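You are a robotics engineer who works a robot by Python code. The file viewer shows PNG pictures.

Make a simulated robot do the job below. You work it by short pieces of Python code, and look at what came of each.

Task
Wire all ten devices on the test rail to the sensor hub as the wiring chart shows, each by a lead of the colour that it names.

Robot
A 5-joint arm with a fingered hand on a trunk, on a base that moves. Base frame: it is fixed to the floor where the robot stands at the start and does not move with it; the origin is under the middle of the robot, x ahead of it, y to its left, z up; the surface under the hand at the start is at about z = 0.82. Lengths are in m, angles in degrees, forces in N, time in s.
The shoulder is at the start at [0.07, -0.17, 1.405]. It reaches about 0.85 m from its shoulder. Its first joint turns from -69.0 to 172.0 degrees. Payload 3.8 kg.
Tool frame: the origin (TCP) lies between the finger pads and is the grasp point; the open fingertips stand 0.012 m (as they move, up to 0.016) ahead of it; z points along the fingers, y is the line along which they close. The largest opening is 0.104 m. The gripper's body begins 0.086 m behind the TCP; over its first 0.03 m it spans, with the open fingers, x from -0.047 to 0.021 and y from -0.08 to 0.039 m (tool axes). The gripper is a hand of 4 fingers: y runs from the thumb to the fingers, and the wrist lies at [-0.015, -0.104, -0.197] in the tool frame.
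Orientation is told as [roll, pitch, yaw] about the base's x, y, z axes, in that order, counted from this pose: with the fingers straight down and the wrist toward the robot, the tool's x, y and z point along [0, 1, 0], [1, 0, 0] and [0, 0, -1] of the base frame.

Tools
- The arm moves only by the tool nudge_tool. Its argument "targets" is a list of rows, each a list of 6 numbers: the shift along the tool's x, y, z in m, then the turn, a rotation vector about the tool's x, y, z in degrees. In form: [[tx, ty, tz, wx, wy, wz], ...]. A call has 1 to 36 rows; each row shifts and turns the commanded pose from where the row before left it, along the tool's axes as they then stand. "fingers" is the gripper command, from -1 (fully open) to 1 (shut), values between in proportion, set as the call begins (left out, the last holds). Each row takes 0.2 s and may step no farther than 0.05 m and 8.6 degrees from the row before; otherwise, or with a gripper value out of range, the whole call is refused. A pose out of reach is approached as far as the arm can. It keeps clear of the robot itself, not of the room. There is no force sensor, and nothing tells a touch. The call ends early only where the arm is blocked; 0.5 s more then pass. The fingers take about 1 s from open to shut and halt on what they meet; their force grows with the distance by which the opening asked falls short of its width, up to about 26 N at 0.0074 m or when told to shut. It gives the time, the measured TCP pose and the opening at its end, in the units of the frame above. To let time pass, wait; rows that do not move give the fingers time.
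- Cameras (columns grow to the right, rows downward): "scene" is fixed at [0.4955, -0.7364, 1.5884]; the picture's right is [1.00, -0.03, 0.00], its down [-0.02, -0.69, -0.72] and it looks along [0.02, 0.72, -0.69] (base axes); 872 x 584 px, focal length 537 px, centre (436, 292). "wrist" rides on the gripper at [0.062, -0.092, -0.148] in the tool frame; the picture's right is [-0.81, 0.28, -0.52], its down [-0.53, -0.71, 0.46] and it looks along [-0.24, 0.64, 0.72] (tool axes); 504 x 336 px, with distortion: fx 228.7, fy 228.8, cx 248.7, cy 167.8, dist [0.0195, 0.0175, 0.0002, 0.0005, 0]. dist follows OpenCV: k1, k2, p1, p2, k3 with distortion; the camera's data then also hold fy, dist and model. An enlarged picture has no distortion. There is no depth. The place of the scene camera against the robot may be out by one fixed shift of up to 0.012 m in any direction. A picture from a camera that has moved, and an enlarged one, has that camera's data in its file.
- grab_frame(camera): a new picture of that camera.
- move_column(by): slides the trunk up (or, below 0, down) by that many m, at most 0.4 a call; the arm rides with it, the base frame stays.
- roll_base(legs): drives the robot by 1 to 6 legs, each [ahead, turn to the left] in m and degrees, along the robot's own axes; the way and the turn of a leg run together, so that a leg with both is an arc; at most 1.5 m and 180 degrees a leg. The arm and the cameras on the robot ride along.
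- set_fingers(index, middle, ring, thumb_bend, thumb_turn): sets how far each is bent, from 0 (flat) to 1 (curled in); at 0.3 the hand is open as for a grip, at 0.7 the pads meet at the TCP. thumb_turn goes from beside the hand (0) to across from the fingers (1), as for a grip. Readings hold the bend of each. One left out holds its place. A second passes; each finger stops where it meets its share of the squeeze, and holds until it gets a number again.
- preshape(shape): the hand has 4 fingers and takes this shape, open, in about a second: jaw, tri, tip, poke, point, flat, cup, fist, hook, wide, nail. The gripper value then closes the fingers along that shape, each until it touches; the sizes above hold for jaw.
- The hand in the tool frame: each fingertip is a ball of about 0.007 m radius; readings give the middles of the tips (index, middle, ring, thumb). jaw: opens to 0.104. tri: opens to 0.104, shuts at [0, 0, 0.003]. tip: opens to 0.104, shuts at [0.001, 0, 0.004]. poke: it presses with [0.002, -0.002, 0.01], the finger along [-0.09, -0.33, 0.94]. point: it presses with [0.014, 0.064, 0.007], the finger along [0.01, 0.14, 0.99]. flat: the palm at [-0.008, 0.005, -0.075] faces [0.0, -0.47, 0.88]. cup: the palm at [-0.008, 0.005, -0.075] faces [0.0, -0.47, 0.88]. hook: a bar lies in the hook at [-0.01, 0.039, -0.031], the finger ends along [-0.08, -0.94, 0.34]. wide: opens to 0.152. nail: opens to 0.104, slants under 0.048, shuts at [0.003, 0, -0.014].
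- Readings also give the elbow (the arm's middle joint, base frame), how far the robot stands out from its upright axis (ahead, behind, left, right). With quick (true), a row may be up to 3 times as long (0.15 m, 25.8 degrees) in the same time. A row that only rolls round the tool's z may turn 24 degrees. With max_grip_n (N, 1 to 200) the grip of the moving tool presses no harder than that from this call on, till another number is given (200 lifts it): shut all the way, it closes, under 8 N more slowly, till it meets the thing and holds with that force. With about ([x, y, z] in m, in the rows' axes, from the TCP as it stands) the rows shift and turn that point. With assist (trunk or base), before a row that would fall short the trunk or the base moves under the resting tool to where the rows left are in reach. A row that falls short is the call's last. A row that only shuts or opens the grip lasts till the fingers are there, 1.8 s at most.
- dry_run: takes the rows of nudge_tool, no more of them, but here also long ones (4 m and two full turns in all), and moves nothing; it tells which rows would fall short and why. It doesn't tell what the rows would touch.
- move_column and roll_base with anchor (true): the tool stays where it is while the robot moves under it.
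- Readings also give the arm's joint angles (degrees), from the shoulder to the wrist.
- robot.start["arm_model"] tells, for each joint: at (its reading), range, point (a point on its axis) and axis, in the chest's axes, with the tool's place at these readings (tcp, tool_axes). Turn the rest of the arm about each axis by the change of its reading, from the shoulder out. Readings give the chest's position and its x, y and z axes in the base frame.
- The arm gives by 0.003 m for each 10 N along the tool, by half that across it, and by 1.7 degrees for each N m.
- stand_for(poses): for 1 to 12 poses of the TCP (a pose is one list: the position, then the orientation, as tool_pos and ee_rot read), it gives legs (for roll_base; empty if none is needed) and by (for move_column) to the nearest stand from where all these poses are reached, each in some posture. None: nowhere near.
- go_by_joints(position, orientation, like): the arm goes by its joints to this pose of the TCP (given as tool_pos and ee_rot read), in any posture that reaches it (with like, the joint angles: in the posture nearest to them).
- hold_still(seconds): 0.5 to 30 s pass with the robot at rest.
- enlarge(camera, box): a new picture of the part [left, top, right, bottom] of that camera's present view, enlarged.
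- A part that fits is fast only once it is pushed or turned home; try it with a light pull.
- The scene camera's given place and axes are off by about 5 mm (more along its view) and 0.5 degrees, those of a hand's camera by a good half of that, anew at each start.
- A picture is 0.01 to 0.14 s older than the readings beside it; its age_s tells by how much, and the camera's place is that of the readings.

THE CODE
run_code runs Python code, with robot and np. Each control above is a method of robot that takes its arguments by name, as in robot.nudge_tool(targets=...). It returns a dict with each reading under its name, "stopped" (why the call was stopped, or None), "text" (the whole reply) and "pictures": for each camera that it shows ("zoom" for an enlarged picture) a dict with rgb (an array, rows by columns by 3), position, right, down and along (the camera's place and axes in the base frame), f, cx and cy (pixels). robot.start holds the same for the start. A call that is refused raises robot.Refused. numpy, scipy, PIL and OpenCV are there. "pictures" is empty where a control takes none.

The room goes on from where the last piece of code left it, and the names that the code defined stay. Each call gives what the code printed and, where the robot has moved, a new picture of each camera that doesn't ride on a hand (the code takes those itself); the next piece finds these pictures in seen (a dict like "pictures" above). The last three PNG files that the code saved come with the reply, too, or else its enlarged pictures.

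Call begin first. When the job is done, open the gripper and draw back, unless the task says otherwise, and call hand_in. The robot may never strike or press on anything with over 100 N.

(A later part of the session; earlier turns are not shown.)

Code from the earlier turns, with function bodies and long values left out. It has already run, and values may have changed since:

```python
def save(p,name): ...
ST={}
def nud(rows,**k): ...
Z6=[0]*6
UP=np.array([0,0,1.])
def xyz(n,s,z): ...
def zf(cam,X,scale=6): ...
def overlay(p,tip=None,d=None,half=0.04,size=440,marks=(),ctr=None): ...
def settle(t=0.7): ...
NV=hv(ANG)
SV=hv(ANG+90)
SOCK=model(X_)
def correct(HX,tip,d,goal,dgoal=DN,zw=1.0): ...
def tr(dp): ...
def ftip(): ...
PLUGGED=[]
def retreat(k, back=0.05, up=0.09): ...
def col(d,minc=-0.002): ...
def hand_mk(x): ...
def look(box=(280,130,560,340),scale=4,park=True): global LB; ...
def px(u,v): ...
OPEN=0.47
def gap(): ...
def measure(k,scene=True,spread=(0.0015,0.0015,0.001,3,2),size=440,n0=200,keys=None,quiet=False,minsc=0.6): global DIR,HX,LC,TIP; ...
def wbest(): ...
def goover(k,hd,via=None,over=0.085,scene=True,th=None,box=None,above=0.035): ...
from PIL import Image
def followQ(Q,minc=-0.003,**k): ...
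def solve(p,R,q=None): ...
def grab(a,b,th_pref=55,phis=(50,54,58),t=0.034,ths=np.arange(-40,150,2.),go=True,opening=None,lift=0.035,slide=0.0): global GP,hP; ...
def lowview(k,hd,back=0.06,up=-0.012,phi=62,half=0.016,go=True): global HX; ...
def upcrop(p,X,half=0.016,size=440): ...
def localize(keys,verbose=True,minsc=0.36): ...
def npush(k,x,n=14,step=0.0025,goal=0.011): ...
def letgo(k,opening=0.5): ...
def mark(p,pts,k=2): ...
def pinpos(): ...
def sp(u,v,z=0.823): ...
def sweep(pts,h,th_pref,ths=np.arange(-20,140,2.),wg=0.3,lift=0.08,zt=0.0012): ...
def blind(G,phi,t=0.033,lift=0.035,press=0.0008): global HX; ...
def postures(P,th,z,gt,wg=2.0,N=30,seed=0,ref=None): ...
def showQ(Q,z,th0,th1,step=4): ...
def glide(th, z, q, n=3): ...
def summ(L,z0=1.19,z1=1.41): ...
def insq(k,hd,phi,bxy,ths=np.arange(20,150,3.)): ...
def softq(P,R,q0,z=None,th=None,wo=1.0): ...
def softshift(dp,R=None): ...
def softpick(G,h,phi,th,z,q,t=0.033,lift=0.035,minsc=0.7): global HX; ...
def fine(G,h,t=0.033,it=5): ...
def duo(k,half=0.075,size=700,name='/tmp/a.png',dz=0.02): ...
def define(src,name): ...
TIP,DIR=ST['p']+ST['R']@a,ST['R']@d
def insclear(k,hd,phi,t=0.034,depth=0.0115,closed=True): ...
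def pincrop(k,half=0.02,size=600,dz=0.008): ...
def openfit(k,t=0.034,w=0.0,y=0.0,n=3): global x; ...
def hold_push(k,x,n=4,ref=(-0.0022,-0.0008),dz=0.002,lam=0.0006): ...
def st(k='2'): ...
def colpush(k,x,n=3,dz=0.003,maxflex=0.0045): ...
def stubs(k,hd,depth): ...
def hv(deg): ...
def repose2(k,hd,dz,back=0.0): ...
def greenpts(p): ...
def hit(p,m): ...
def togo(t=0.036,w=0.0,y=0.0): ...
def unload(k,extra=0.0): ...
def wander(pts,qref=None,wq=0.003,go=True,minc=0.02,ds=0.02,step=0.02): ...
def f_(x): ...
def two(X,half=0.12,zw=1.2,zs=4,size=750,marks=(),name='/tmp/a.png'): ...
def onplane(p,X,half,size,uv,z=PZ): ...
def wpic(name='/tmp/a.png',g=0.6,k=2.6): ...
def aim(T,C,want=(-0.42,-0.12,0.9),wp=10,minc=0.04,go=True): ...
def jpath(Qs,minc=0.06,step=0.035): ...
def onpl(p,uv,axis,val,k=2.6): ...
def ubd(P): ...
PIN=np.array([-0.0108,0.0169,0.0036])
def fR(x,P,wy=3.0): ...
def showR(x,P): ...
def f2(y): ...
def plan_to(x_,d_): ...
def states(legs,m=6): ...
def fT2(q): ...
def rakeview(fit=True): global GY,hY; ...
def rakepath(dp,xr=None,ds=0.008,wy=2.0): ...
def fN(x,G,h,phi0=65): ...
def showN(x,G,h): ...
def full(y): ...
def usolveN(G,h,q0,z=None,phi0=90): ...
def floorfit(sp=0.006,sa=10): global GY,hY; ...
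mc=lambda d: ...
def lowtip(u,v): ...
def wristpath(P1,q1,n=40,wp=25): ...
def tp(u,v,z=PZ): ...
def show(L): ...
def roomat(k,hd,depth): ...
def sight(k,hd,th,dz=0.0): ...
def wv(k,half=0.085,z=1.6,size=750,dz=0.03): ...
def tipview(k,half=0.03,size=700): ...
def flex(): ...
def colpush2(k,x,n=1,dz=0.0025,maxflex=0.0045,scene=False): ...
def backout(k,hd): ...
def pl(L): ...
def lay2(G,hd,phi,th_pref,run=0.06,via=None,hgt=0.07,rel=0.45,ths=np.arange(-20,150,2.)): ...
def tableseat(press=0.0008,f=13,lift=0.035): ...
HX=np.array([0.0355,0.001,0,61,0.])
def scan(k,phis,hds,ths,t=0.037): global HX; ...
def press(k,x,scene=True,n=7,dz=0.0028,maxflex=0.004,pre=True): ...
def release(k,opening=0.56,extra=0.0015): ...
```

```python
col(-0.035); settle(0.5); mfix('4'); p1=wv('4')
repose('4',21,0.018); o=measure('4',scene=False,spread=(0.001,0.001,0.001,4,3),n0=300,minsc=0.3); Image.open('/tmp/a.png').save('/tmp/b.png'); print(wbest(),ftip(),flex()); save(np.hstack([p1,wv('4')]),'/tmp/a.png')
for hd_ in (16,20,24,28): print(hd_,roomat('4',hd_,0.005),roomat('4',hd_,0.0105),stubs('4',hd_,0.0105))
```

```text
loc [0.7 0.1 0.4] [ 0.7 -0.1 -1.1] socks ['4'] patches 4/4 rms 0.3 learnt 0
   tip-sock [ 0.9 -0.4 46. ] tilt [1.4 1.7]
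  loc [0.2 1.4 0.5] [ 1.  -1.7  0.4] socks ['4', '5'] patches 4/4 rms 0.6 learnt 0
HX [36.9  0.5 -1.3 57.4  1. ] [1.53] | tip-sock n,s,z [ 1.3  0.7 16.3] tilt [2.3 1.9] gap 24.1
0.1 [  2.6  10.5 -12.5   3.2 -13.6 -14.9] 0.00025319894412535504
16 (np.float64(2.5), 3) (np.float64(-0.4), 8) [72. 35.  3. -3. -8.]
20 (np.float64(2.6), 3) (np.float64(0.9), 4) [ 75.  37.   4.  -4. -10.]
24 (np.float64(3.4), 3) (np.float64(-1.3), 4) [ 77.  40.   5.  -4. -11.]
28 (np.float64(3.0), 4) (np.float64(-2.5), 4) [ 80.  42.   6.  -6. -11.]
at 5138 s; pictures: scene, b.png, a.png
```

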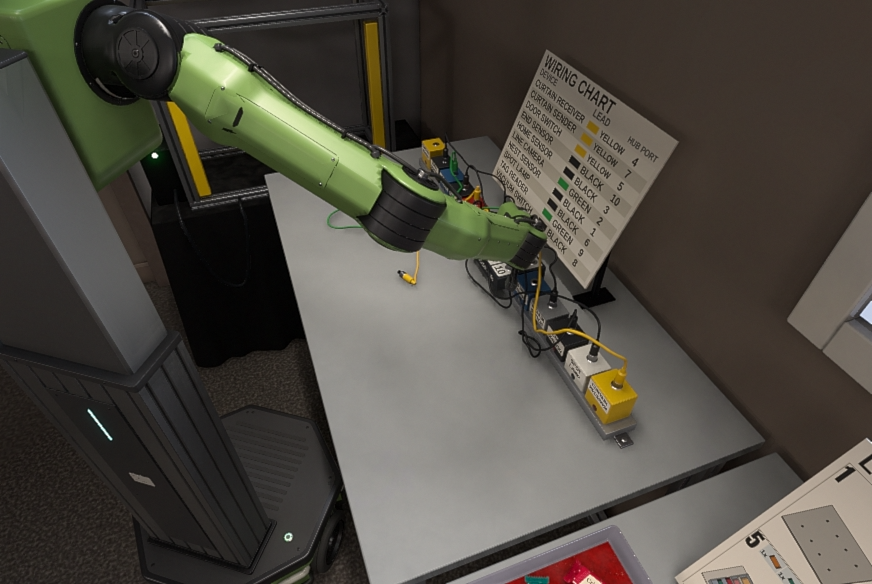

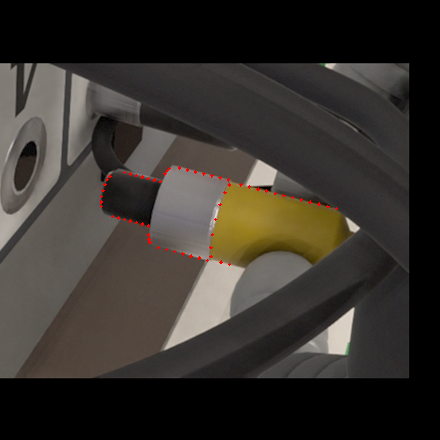

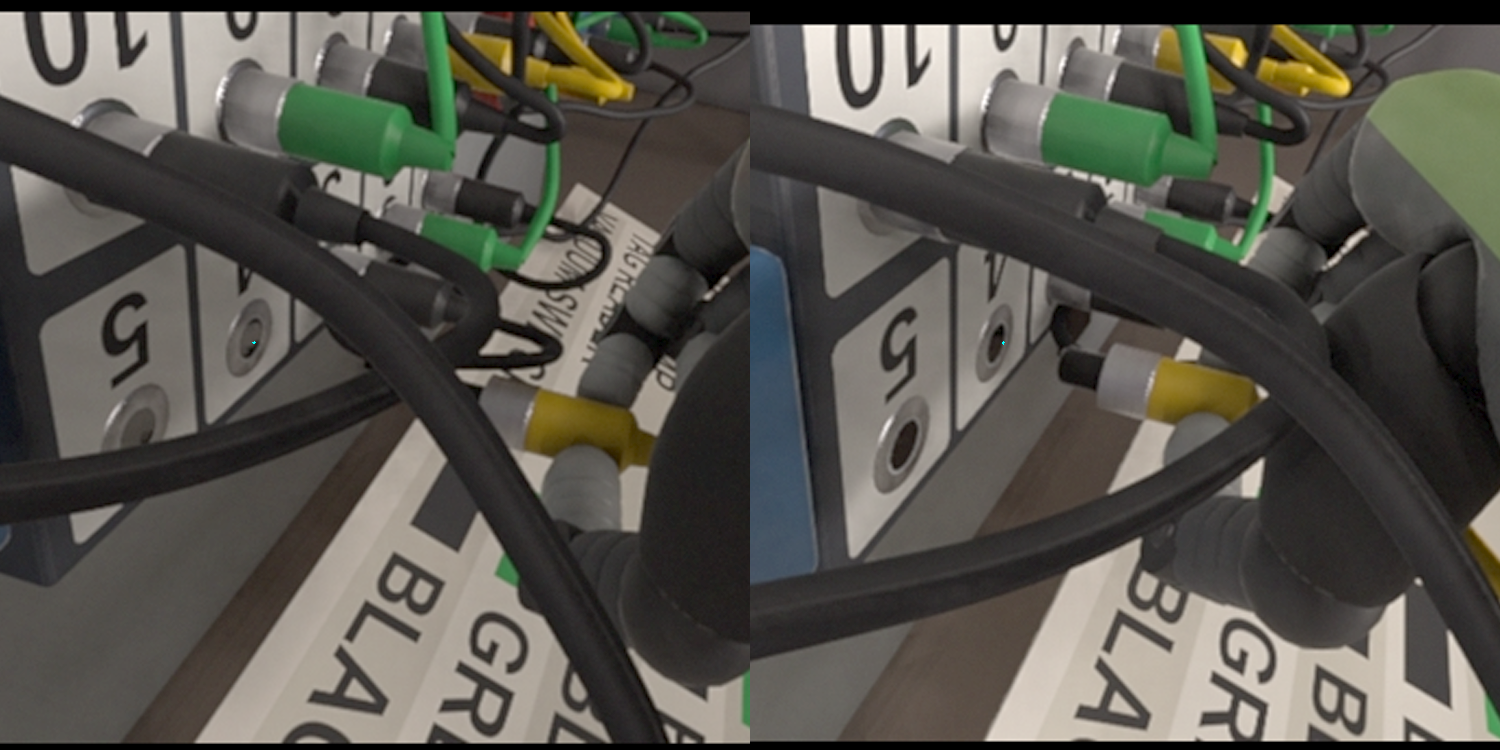

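```python
HX=np.array([0.037,0.0009,-0.0008,58.,0.9]); mfix('4'); ok=align2('4'); print(ok,gap(),ftip(),flex(),headnow2())
save(np.hstack([wv('4',size=700),tipview('4')]),'/tmp/a.png')
```

```text
loc [0.2 1.3 0.5] [ 1.  -1.7  0.4] socks ['4', '5'] patches 4/4 rms 0.6 learnt 0
   tip-sock [ 1.2  1.  16.3] tilt [1.8 1.5]
  loc [-0.8  0.  -1. ] [-0.2 -1.1  0.3] socks ['4', '5'] patches 4/4 rms 0.5 learnt 0
   tip-sock [-0.5 -0.1  9.6] tilt [-0.  -0.3]
  loc [ 0.   0.9 -0.3] [-0.4 -1.6  0.6] socks ['5'] patches 4/4 rms 0.5 learnt 0
   tip-sock [-0.5 -0.2  3.9] tilt [-0.2 -0.4]
True 23.4 [  2.6   9.8 -12.4   3.2 -13.6 -14.9] 0.00030808638241735874 19.19780893943585
at 5142 s; pictures: scene, a.png
```

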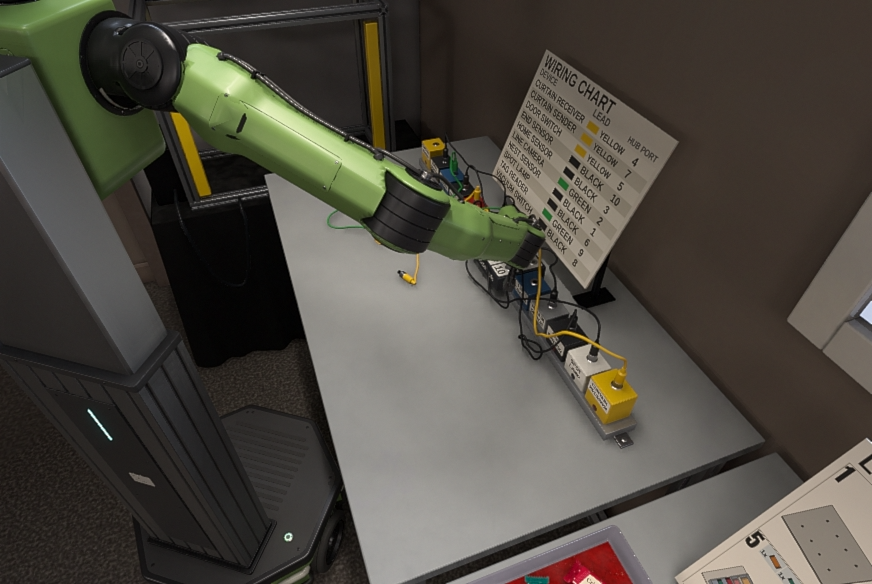

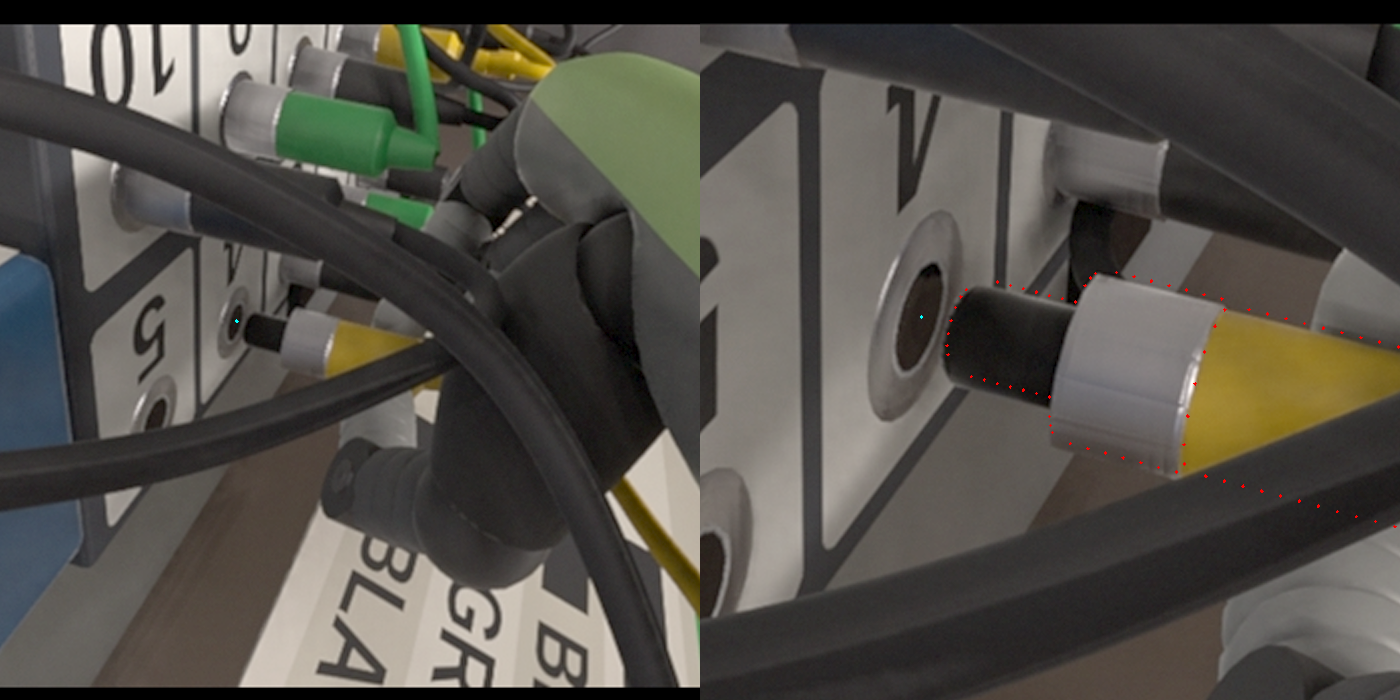

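```python
tr(0.0008*(-0.79*NV+0.62*SV)); settle(0.5); i0=tipview('4'); x=enter2('4',goal=0.0055,scene=False,n=4); print(x,HX,gap(),wbest(),flex()); Image.open('/tmp/a.png').save('/tmp/b.png'); save(np.hstack([i0,wv('4',size=700)]),'/tmp/a.png')
```

```text
4 depth 0.5 tilt n 3.1 s 1.3 [0.68] HX [36.1 -0.5 -1.8 54.2  1.5] tool [10.5  5.3 30. ] [  2.6   9.8 -12.4   2.5 -13.8 -14.5]
4 depth 1.0 tilt n -0.7 s -2.7 [0.64] HX [36.3  1.3 -0.8 59.2 -1.1] tool [11.8  6.5 29.7] [  2.6   9.8 -12.4   2.7 -11.9 -14.9]
4 depth 1.1 tilt n -1.8 s -2.8 [0.6] HX [36.2  1.8 -0.8 60.4 -0.8] tool [12.   6.4 29.5] [  2.6   9.8 -12.4   2.7 -11.9 -14.9]
4 depth 1.5 tilt n -3.4 s -3.5 [0.58] HX [36.4  2.9 -0.4 62.1 -0.9] tool [12.   6.1 29.4] [  2.6   9.8 -12.4   2.7 -11.9 -14.9]
4 depth 1.0 tilt n -0.4 s -1.8 [0.56] HX [35.7  1.5 -0.8 58.8 -0.2] tool [11.4  5.8 29.2] [  2.6   9.8 -12.4   2.7 -11.9 -14.9]
[ 0.001  -0.4282 -1.7736  0.0002 -0.0001] [ 0.0357  0.0015 -0.0008 58.8299 -0.2472] 21.7 1.2 0.0012902798151316567
at 5149 s; pictures: scene, b.png, a.png
```

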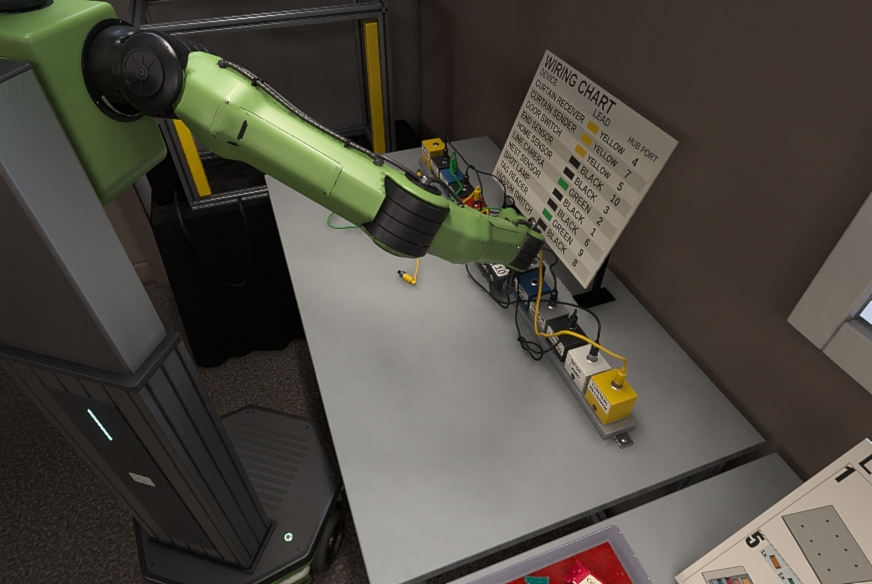

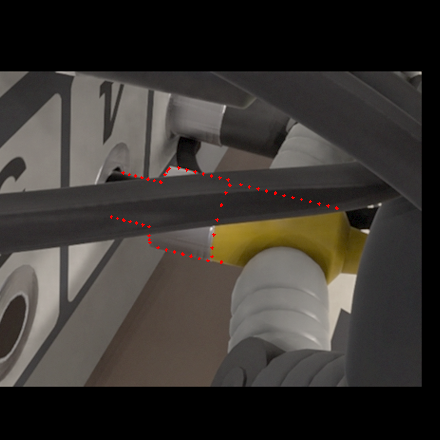

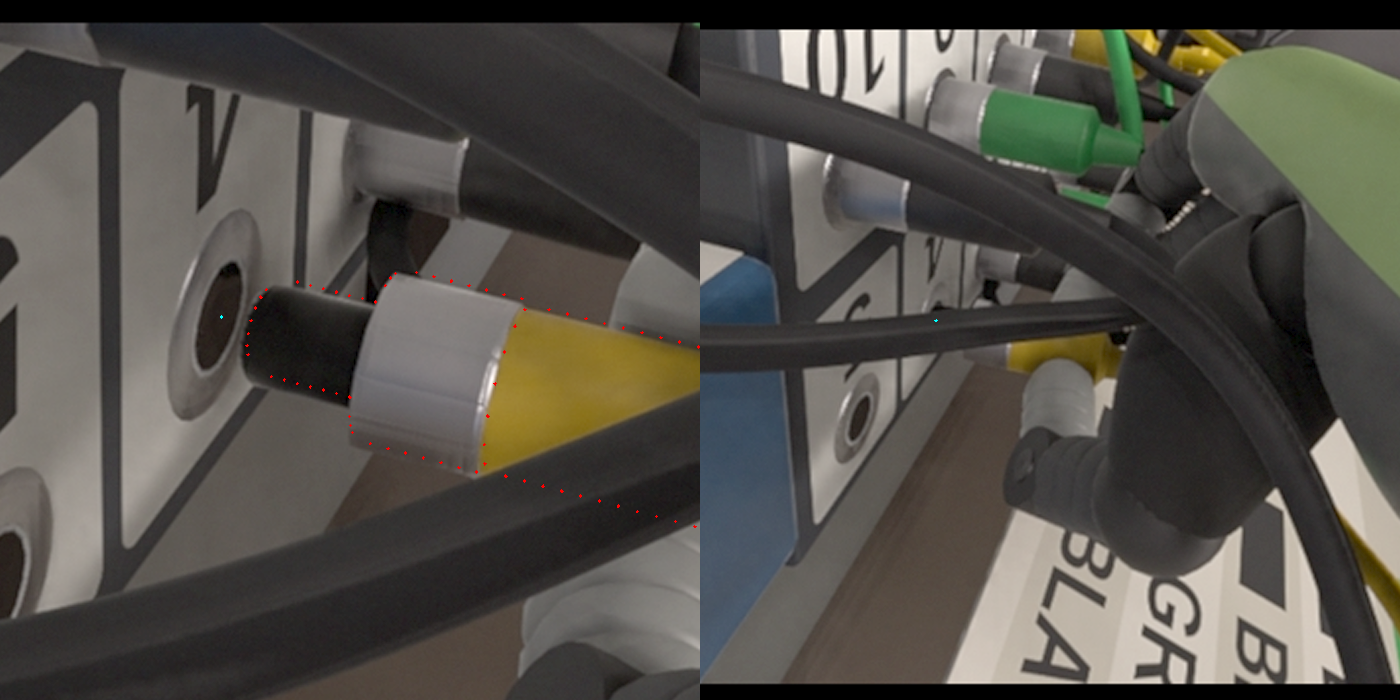

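```python
print(gap(), ftip(), flex(), np.round(ST['cp'],4))
def zv(k,half=0.03,size=700): return overlay(zf('wrist',SOCK[k]+UP*0.012,4.5),ctr=SOCK[k]+UP*0.012,half=half,size=size)
i0=zv('4'); x=colpush2('4',x,n=1,dz=0.002); save(np.hstack([i0,zv('4')]),'/tmp/a.png')
```

```text
21.7 [  2.6   9.8 -12.4   2.7 -11.9 -14.9] 0.0012902798151316567 [-0.0031 -0.0614  1.3154]
4 depth 0.8 tilt n -0.1 s -1.8 [0.39] HX [35.   1.5 -1.3 58.4 -0.5] tool [11.2  6.1 28.6] [  2.6   9.8 -12.4   1.  -13.1 -16.3]
   chest z 1.3134 flex 0.0018 gap 22.9 w 1.0
at 5150 s; pictures: scene, b.png, a.png
```

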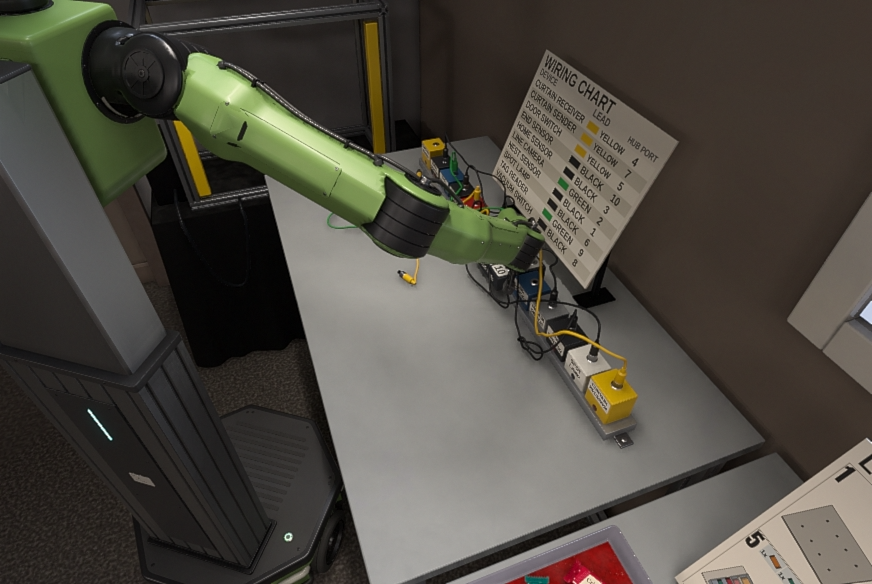

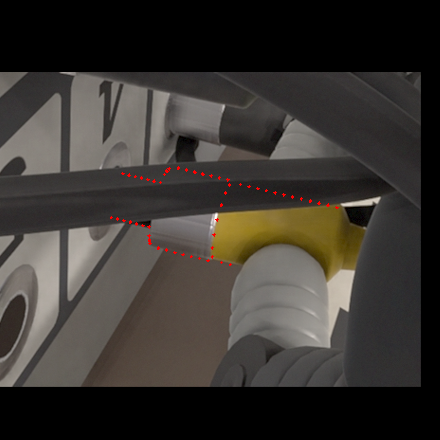

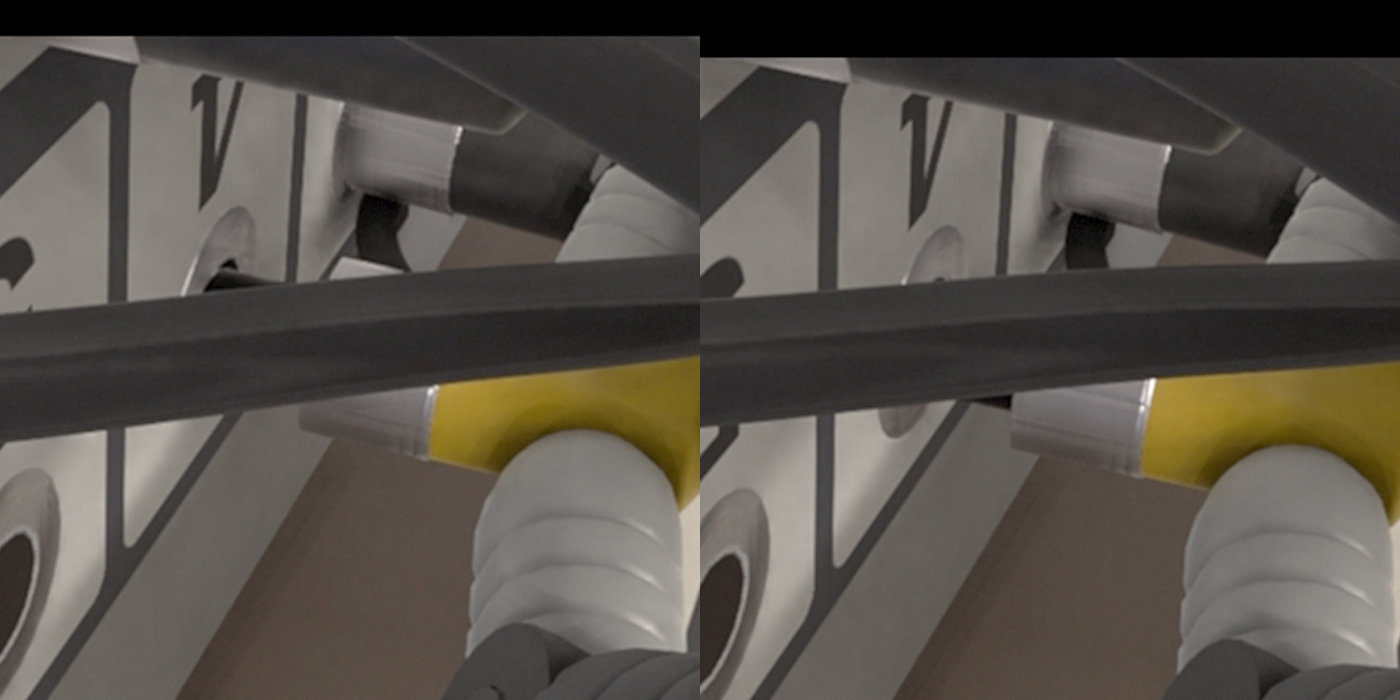

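```python
col(0.007); col(0.006); settle(0.5); print(flex(),gap(),ftip())
o=measure('4',scene=False,spread=(0.001,0.001,0.001,3,3),n0=400,minsc=0.3); print(wbest())
save(np.hstack([tipview('4'),zv('4')]),'/tmp/a.png')
```

```text
0.0002984705567594479 23.6 [  3.4   9.5 -11.7   2.7 -14.1 -15.4]
  loc [ 1.   0.4 -0.2] [-0.  -1.3  0. ] socks ['5'] patches 4/4 rms 0.5 learnt 0
HX [36.3 -1.6 -3.  54.4  0.2] [0.93] | tip-sock n,s,z [ 1.5 -3.2  4.7] tilt [3.6 0.6] gap 23.6
-0.7
at 5153 s; pictures: scene, a.png
```

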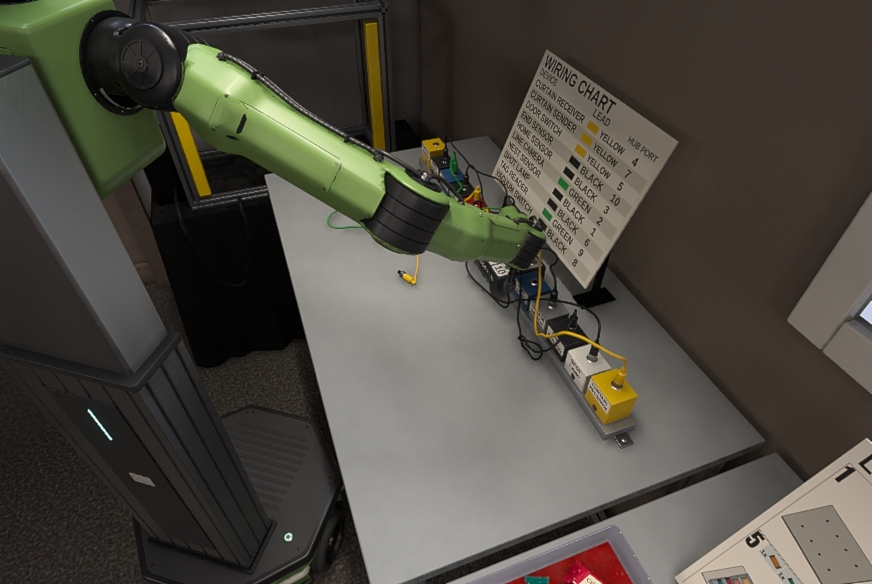

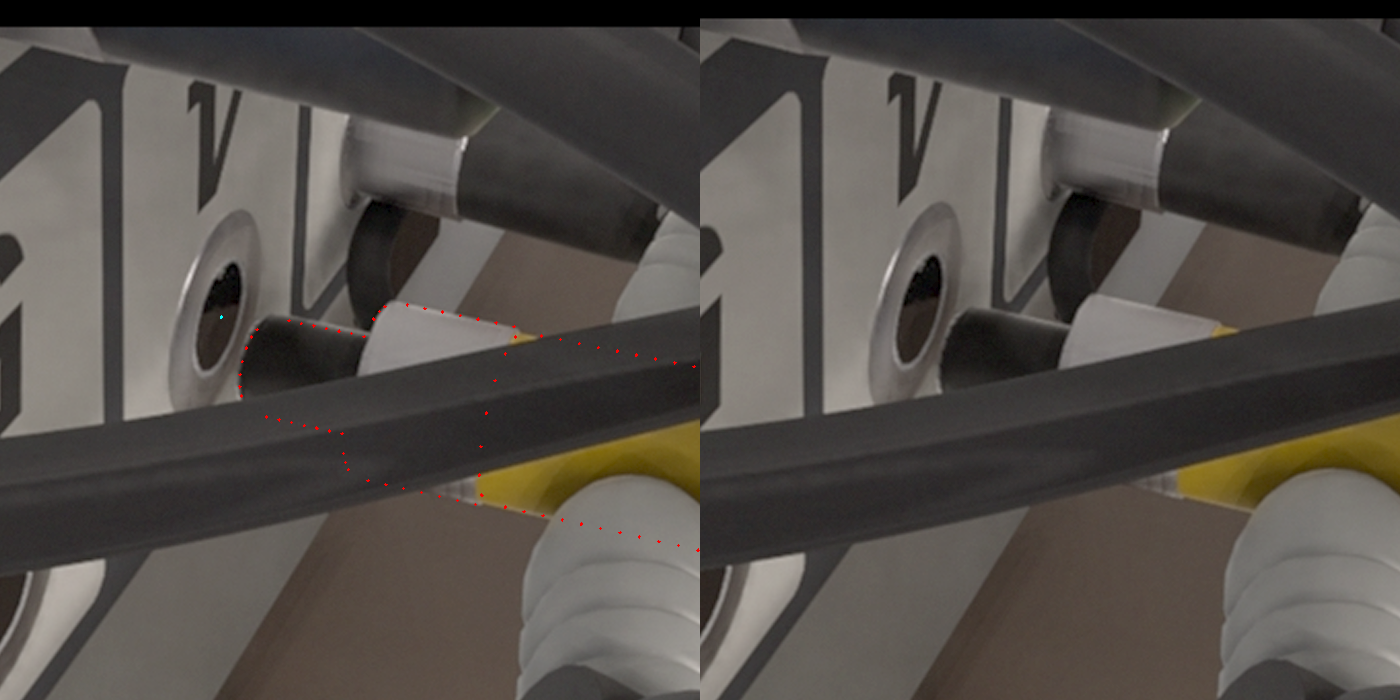

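```python
def slide(y):
    # move the fitted plug along the wrist camera's ray until it is at y between the fingers
    global HX
    a,d=hand_mk(HX); c=np.array([0.062,-0.092,-0.148]); m=a-0.018*d; u=(m-c)/np.linalg.norm(m-c)
    def par(a):
        t=(a-PIN)@d; r=a-t*d-PIN; ph=np.radians(HX[3]); return np.array([t,r@np.array([-np.cos(ph),0,np.sin(ph)]),r[1],HX[3],HX[4]])
    y0=par(a)[2]; y1=par(a+u*0.001)[2]; HX=par(a+u*0.001*(y-y0)/(y1-y0)); print('   slid',np.round(HX*[1000,1000,1000,1,1],1))
slide(-0.0014); mfix('4'); correct(HX,TIP,DIR,SOCK['4']+UP*0.007); mfix('4')
o=measure('4',scene=False,spread=(0.001,0.001,0.001,2,2),n0=400,minsc=0.3); slide(-0.0014); mfix('4'); ok=align2('4',height=0.003); print(ok,ftip(),headnow2())
save(np.hstack([tipview('4'),wv('4',size=700)]),'/tmp/a.png')
```

```text
slid [37.1  0.9 -1.4 54.4  0.2]
  loc [ 1.   0.4 -0.2] [-0.  -1.3  0. ] socks ['5'] patches 4/4 rms 0.5 learnt 0
   tip-sock [ 3.4 -0.8  4. ] tilt [3.6 0.6]
  loc [ 0.   0.  -0.3] [ 0.2 -1.   0.3] socks ['4'] patches 3/3 rms 0.5 learnt 0
   tip-sock [0.2 0.3 6.9] tilt [0.2 0.2]
  loc [ 0.   0.  -0.3] [ 0.2 -1.   0.3] socks ['4'] patches 3/3 rms 0.5 learnt 0
HX [39.4  2.2 -1.6 50.7  4.3] [0.75] | tip-sock n,s,z [2.9 4.  4.9] tilt [2.5 5.2] gap 23.6
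   slid [39.4  2.4 -1.4 50.7  4.3]
  loc [ 0.   0.  -0.3] [ 0.2 -1.   0.3] socks ['4'] patches 3/3 rms 0.5 learnt 0
   tip-sock [3.1 4.3 4.9] tilt [2.5 5.2]
  loc [ 0.5  1.2 -2. ] [-0.3 -0.   0.3] socks ['5'] patches 3/3 rms 0.6 learnt 0
   tip-sock [ 0.1 -0.2  3.1] tilt [-0.3 -0.2]
True [  3.4   9.5 -11.7   2.7 -14.1 -15.4] 13.458890628377514
at 5157 s; pictures: scene, a.png
```

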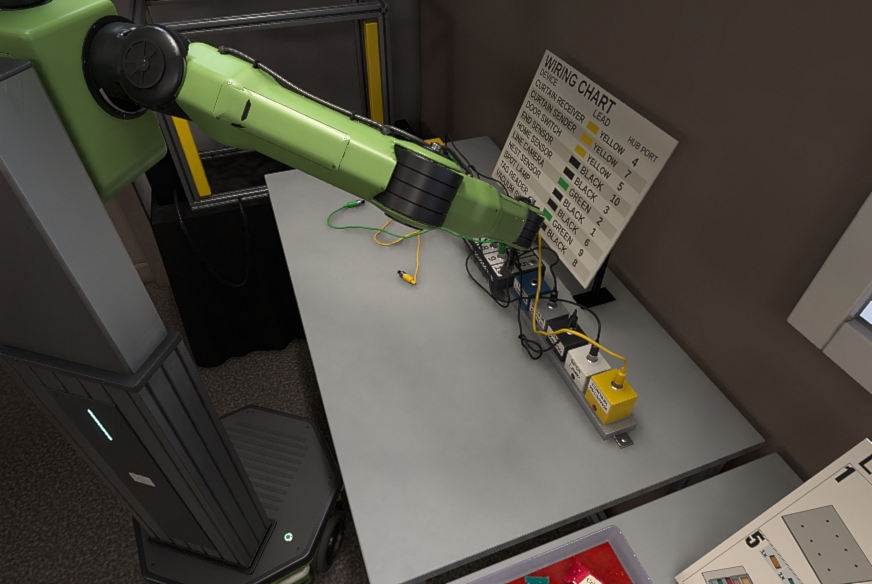

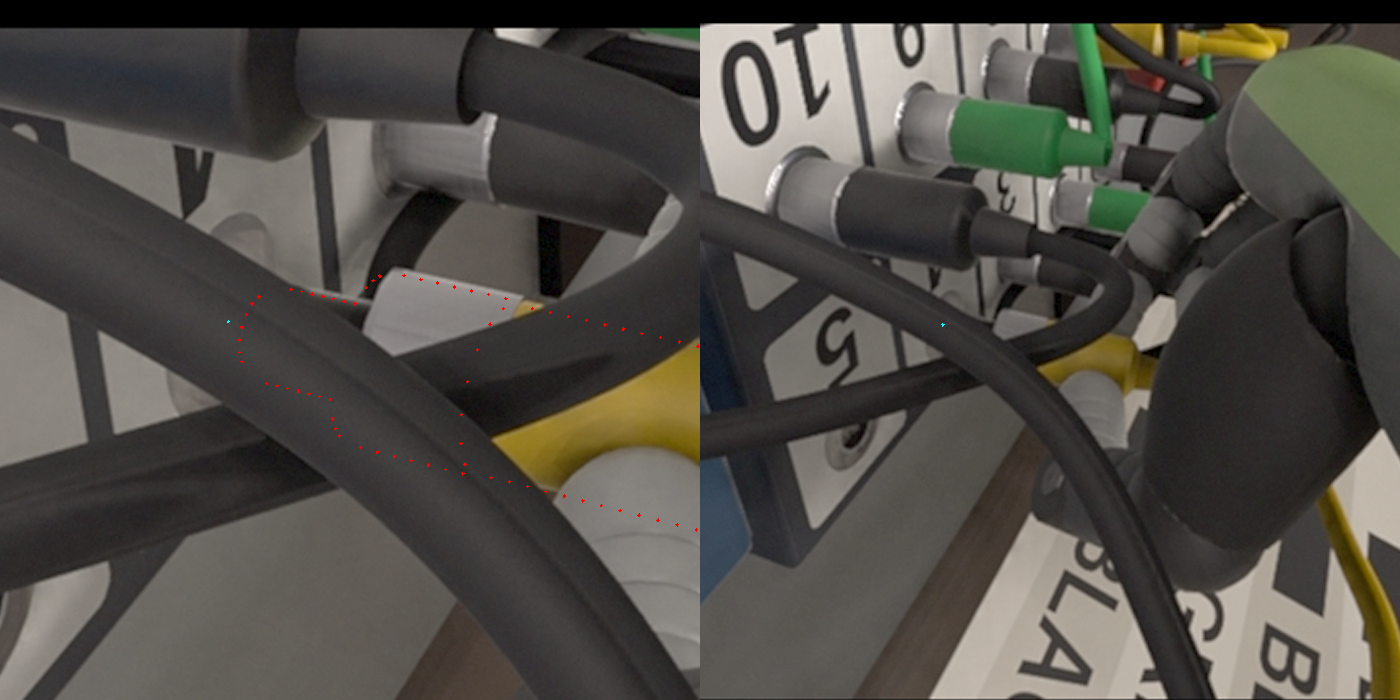

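```python
HX=np.array([0.0371,0.0009,-0.0014,55.5,0.5]); col(0.008); col(0.008); repose('4',24,0.019)
o=measure('4',scene=False,spread=(0.001,0.001,0.001,3,2),n0=400,minsc=0.3); Image.open('/tmp/a.png').save('/tmp/b.png'); print(wbest(),ftip(),headnow2())
for hd_ in (20,24,28): print(hd_,roomat('4',hd_,0.005),roomat('4',hd_,0.0105),stubs('4',hd_,0.0105))
save(np.hstack([tipview('4'),wv('4',size=700)]),'/tmp/a.png')
```

```text
loc [ 0.6 -0.7 -0.2] [ 0.1 -1.2 -0.9] socks ['4', '5'] patches 2/2 rms 0.9 learnt 0
HX [36.7 -0.3 -2.6 54.7  0.3] [1.53] | tip-sock n,s,z [-0.4 -2.  18.2] tilt [0.7 0.5] gap 23.6
0.2 [  3.4   9.5 -11.7   2.7 -14.1 -15.4] 23.852469402887625
20 (np.float64(3.1), 3) (np.float64(1.4), 3) [73. 36.  4. -2. -8.]
24 (np.float64(3.5), 3) (np.float64(1.5), 4) [76. 38.  4. -2. -9.]
28 (np.float64(4.5), 3) (np.float64(0.1), 4) [78. 41.  5. -3. -9.]
at 5163 s; pictures: scene, b.png, a.png
```

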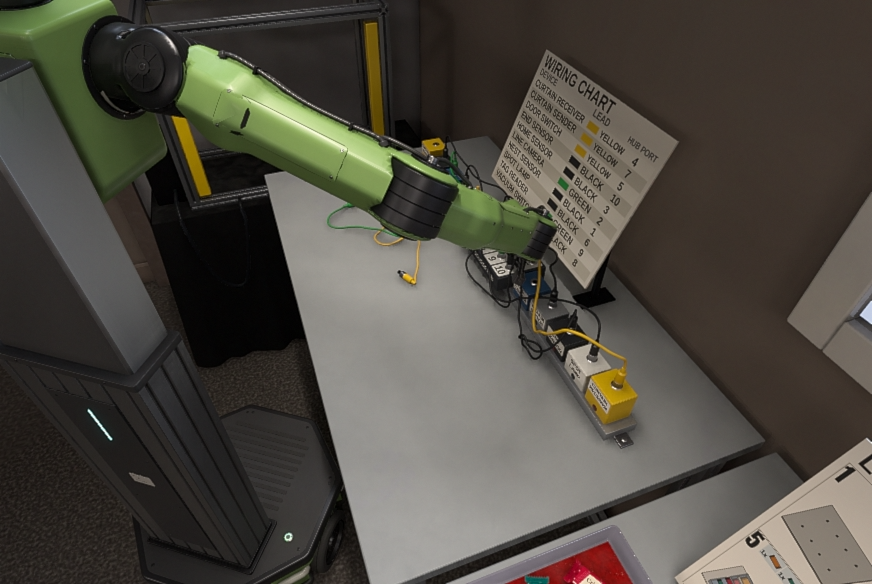

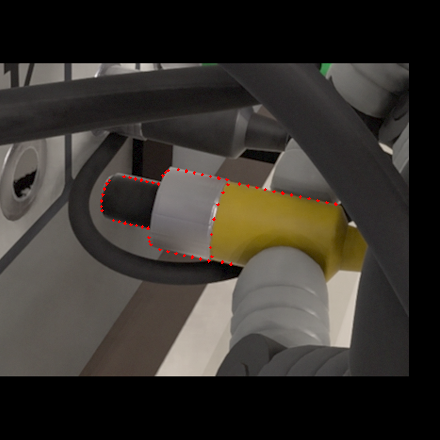

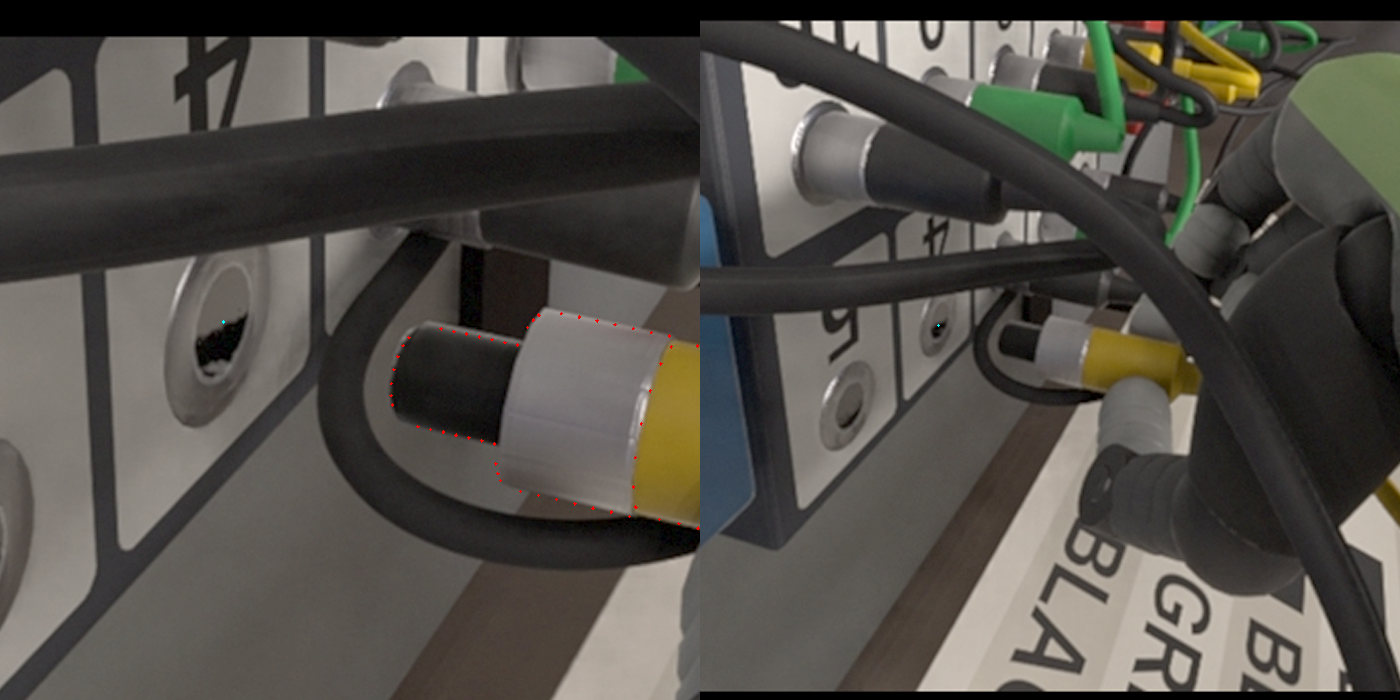

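```python
slide(-0.0020); mfix('4'); ok=align2('4',height=0.003); print(ok,ftip(),headnow2(),flex())
o=measure('4',scene=False,spread=(0.0007,0.0007,0.0007,1.5,1.5),n0=300,minsc=0.3); slide(-0.0020); mfix('4')
save(np.hstack([tipview('4'),wv('4',size=700)]),'/tmp/a.png')
```

```text
slid [37.   0.8 -2.  54.7  0.3]
  loc [ 0.6 -0.7 -0.2] [ 0.1 -1.2 -0.9] socks ['4', '5'] patches 2/2 rms 0.9 learnt 0
   tip-sock [ 0.2 -1.  17.9] tilt [0.7 0.5]
  loc [-0.9  1.  -0.2] [-0.2 -0.4  0.8] socks ['5'] patches 2/2 rms 0.3 learnt 0
   tip-sock [-0.1  0.2  2.6] tilt [0.6 0.4]
True [  3.4   9.5 -11.7   2.7 -14.1 -15.4] 23.852983965522103 0.00021105055935272942
  loc [-0.9  1.  -0.2] [-0.2 -0.4  0.8] socks ['5'] patches 2/2 rms 0.3 learnt 0
HX [37.3  0.4 -2.3 60.8 -2.9] [0.83] | tip-sock n,s,z [-3.1 -3.8  2.5] tilt [-3.6 -5. ] gap 23.6
   slid [37.5  0.9 -2.  60.8 -2.9]
  loc [-0.9  1.  -0.2] [-0.2 -0.4  0.8] socks ['5'] patches 2/2 rms 0.3 learnt 0
   tip-sock [-2.8 -3.4  2.2] tilt [-3.6 -5. ]
at 5165 s; pictures: scene, a.png
```

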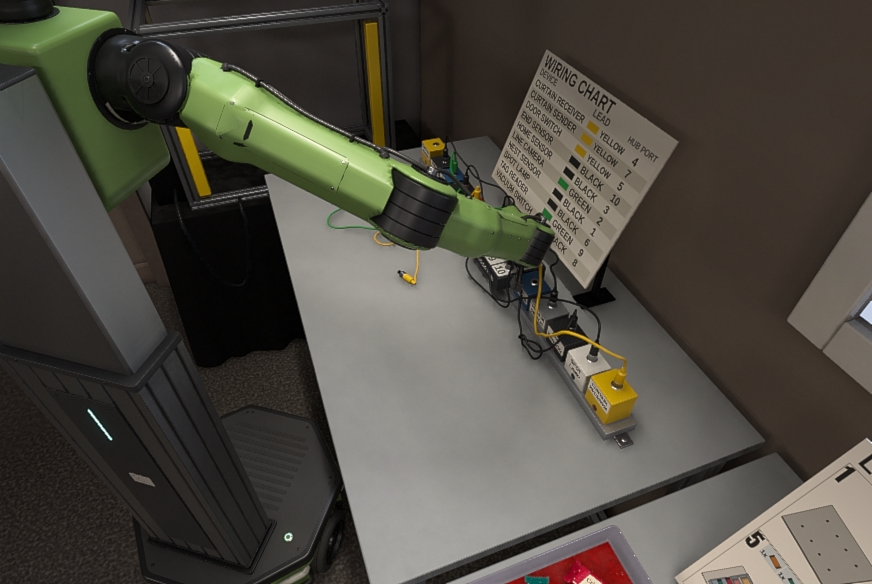

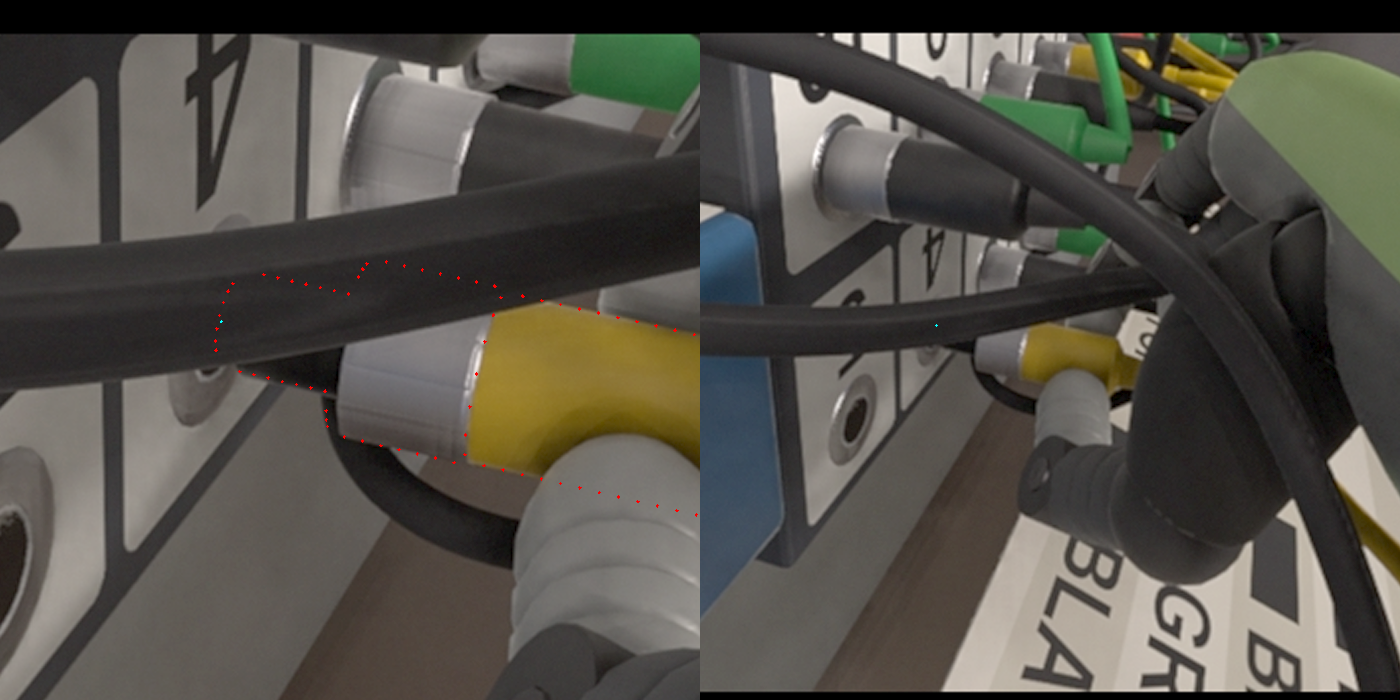

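```python
HX=np.array([0.037,0.0008,-0.0020,54.7,0.3]); HXg=HX.copy(); mfix('4'); i0=tipview('4')
col(-0.0055); settle(0.5); mfix('4'); print(flex(),ftip()); i1=tipview('4'); save(np.hstack([i0,i1]),'/tmp/a.png')
```

```text
loc [-0.9  1.  -0.2] [-0.2 -0.4  0.8] socks ['5'] patches 2/2 rms 0.3 learnt 0
   tip-sock [-0.1  0.2  2.6] tilt [0.6 0.4]
  loc [0.6 0.6 0. ] [-0.1 -0.9 -0. ] socks ['5'] patches 2/2 rms 0.3 learnt 0
   tip-sock [-0.7 -0.6 -1.3] tilt [0.6 0.3]
0.00030808638241735874 [  2.7  10.5 -13.5   1.8 -13.2 -15.1]
at 5166 s; pictures: scene, a.png
```

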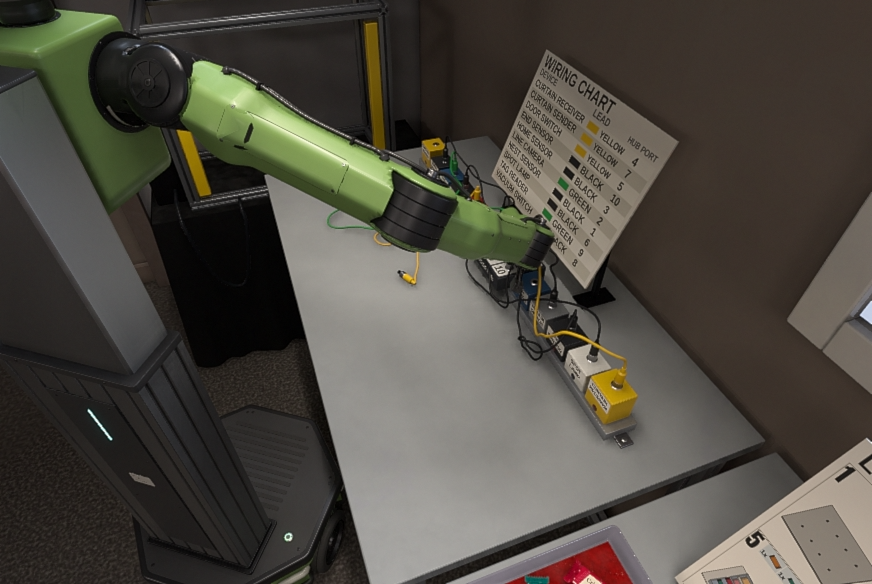

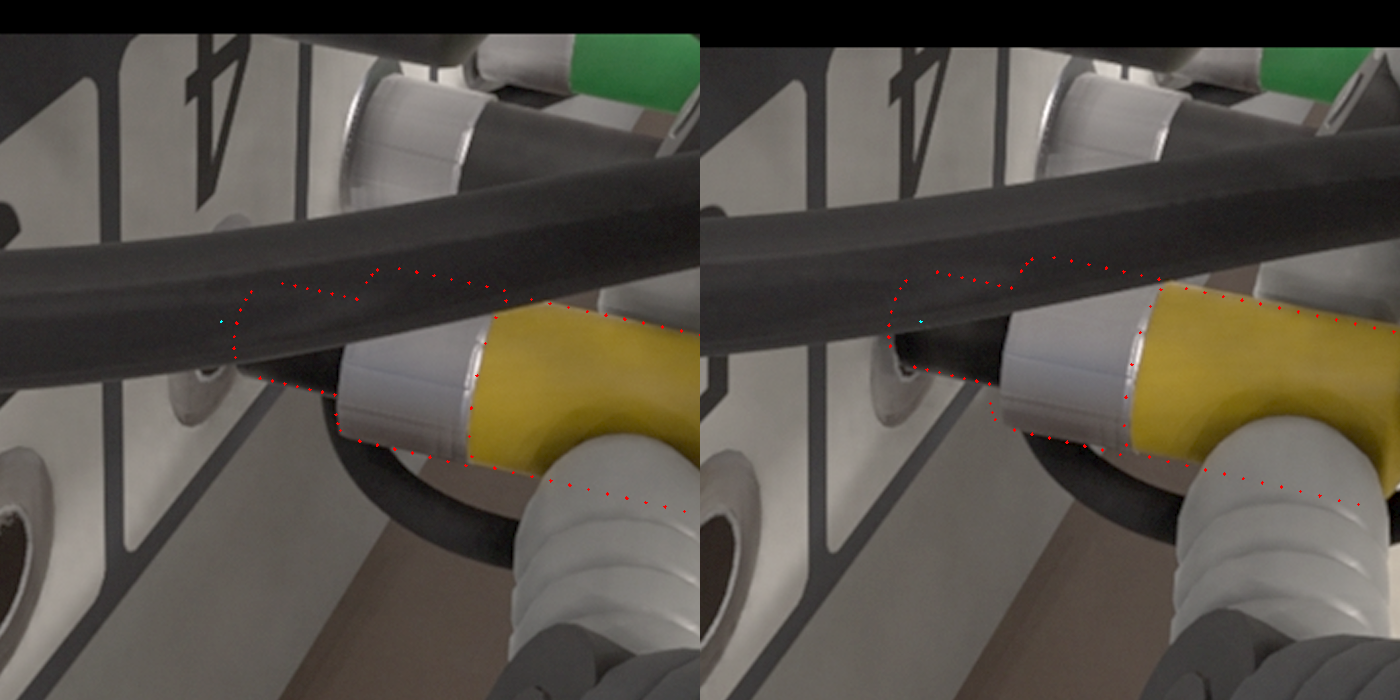

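```python
tr(0.0011*NV+0.0010*SV); settle(0.5); mfix('4'); i0=tipview('4'); print(flex())
col(-0.0025); settle(0.5); mfix('4'); print(flex(),ftip()); i1=tipview('4'); save(np.hstack([i0,i1]),'/tmp/a.png')
```

```text
loc [ 0.   0.3 -1.1] [-0.5 -0.1  0.2] socks ['5'] patches 1/1 rms 0.3 learnt 0
   tip-sock [-0.5  0.2 -1.6] tilt [0.6 0.3]
0.0004785036480127732
  loc [-0.3 -0.2 -0.2] [-0.7 -1.3  0.7] socks ['5'] patches 2/2 rms 0.5 learnt 0
   tip-sock [-0.5  1.  -2.4] tilt [0.5 0.2]
0.0008600977433429799 [  2.7  10.5 -13.5   0.4 -14.8 -14.8]
at 5168 s; pictures: scene, a.png
```

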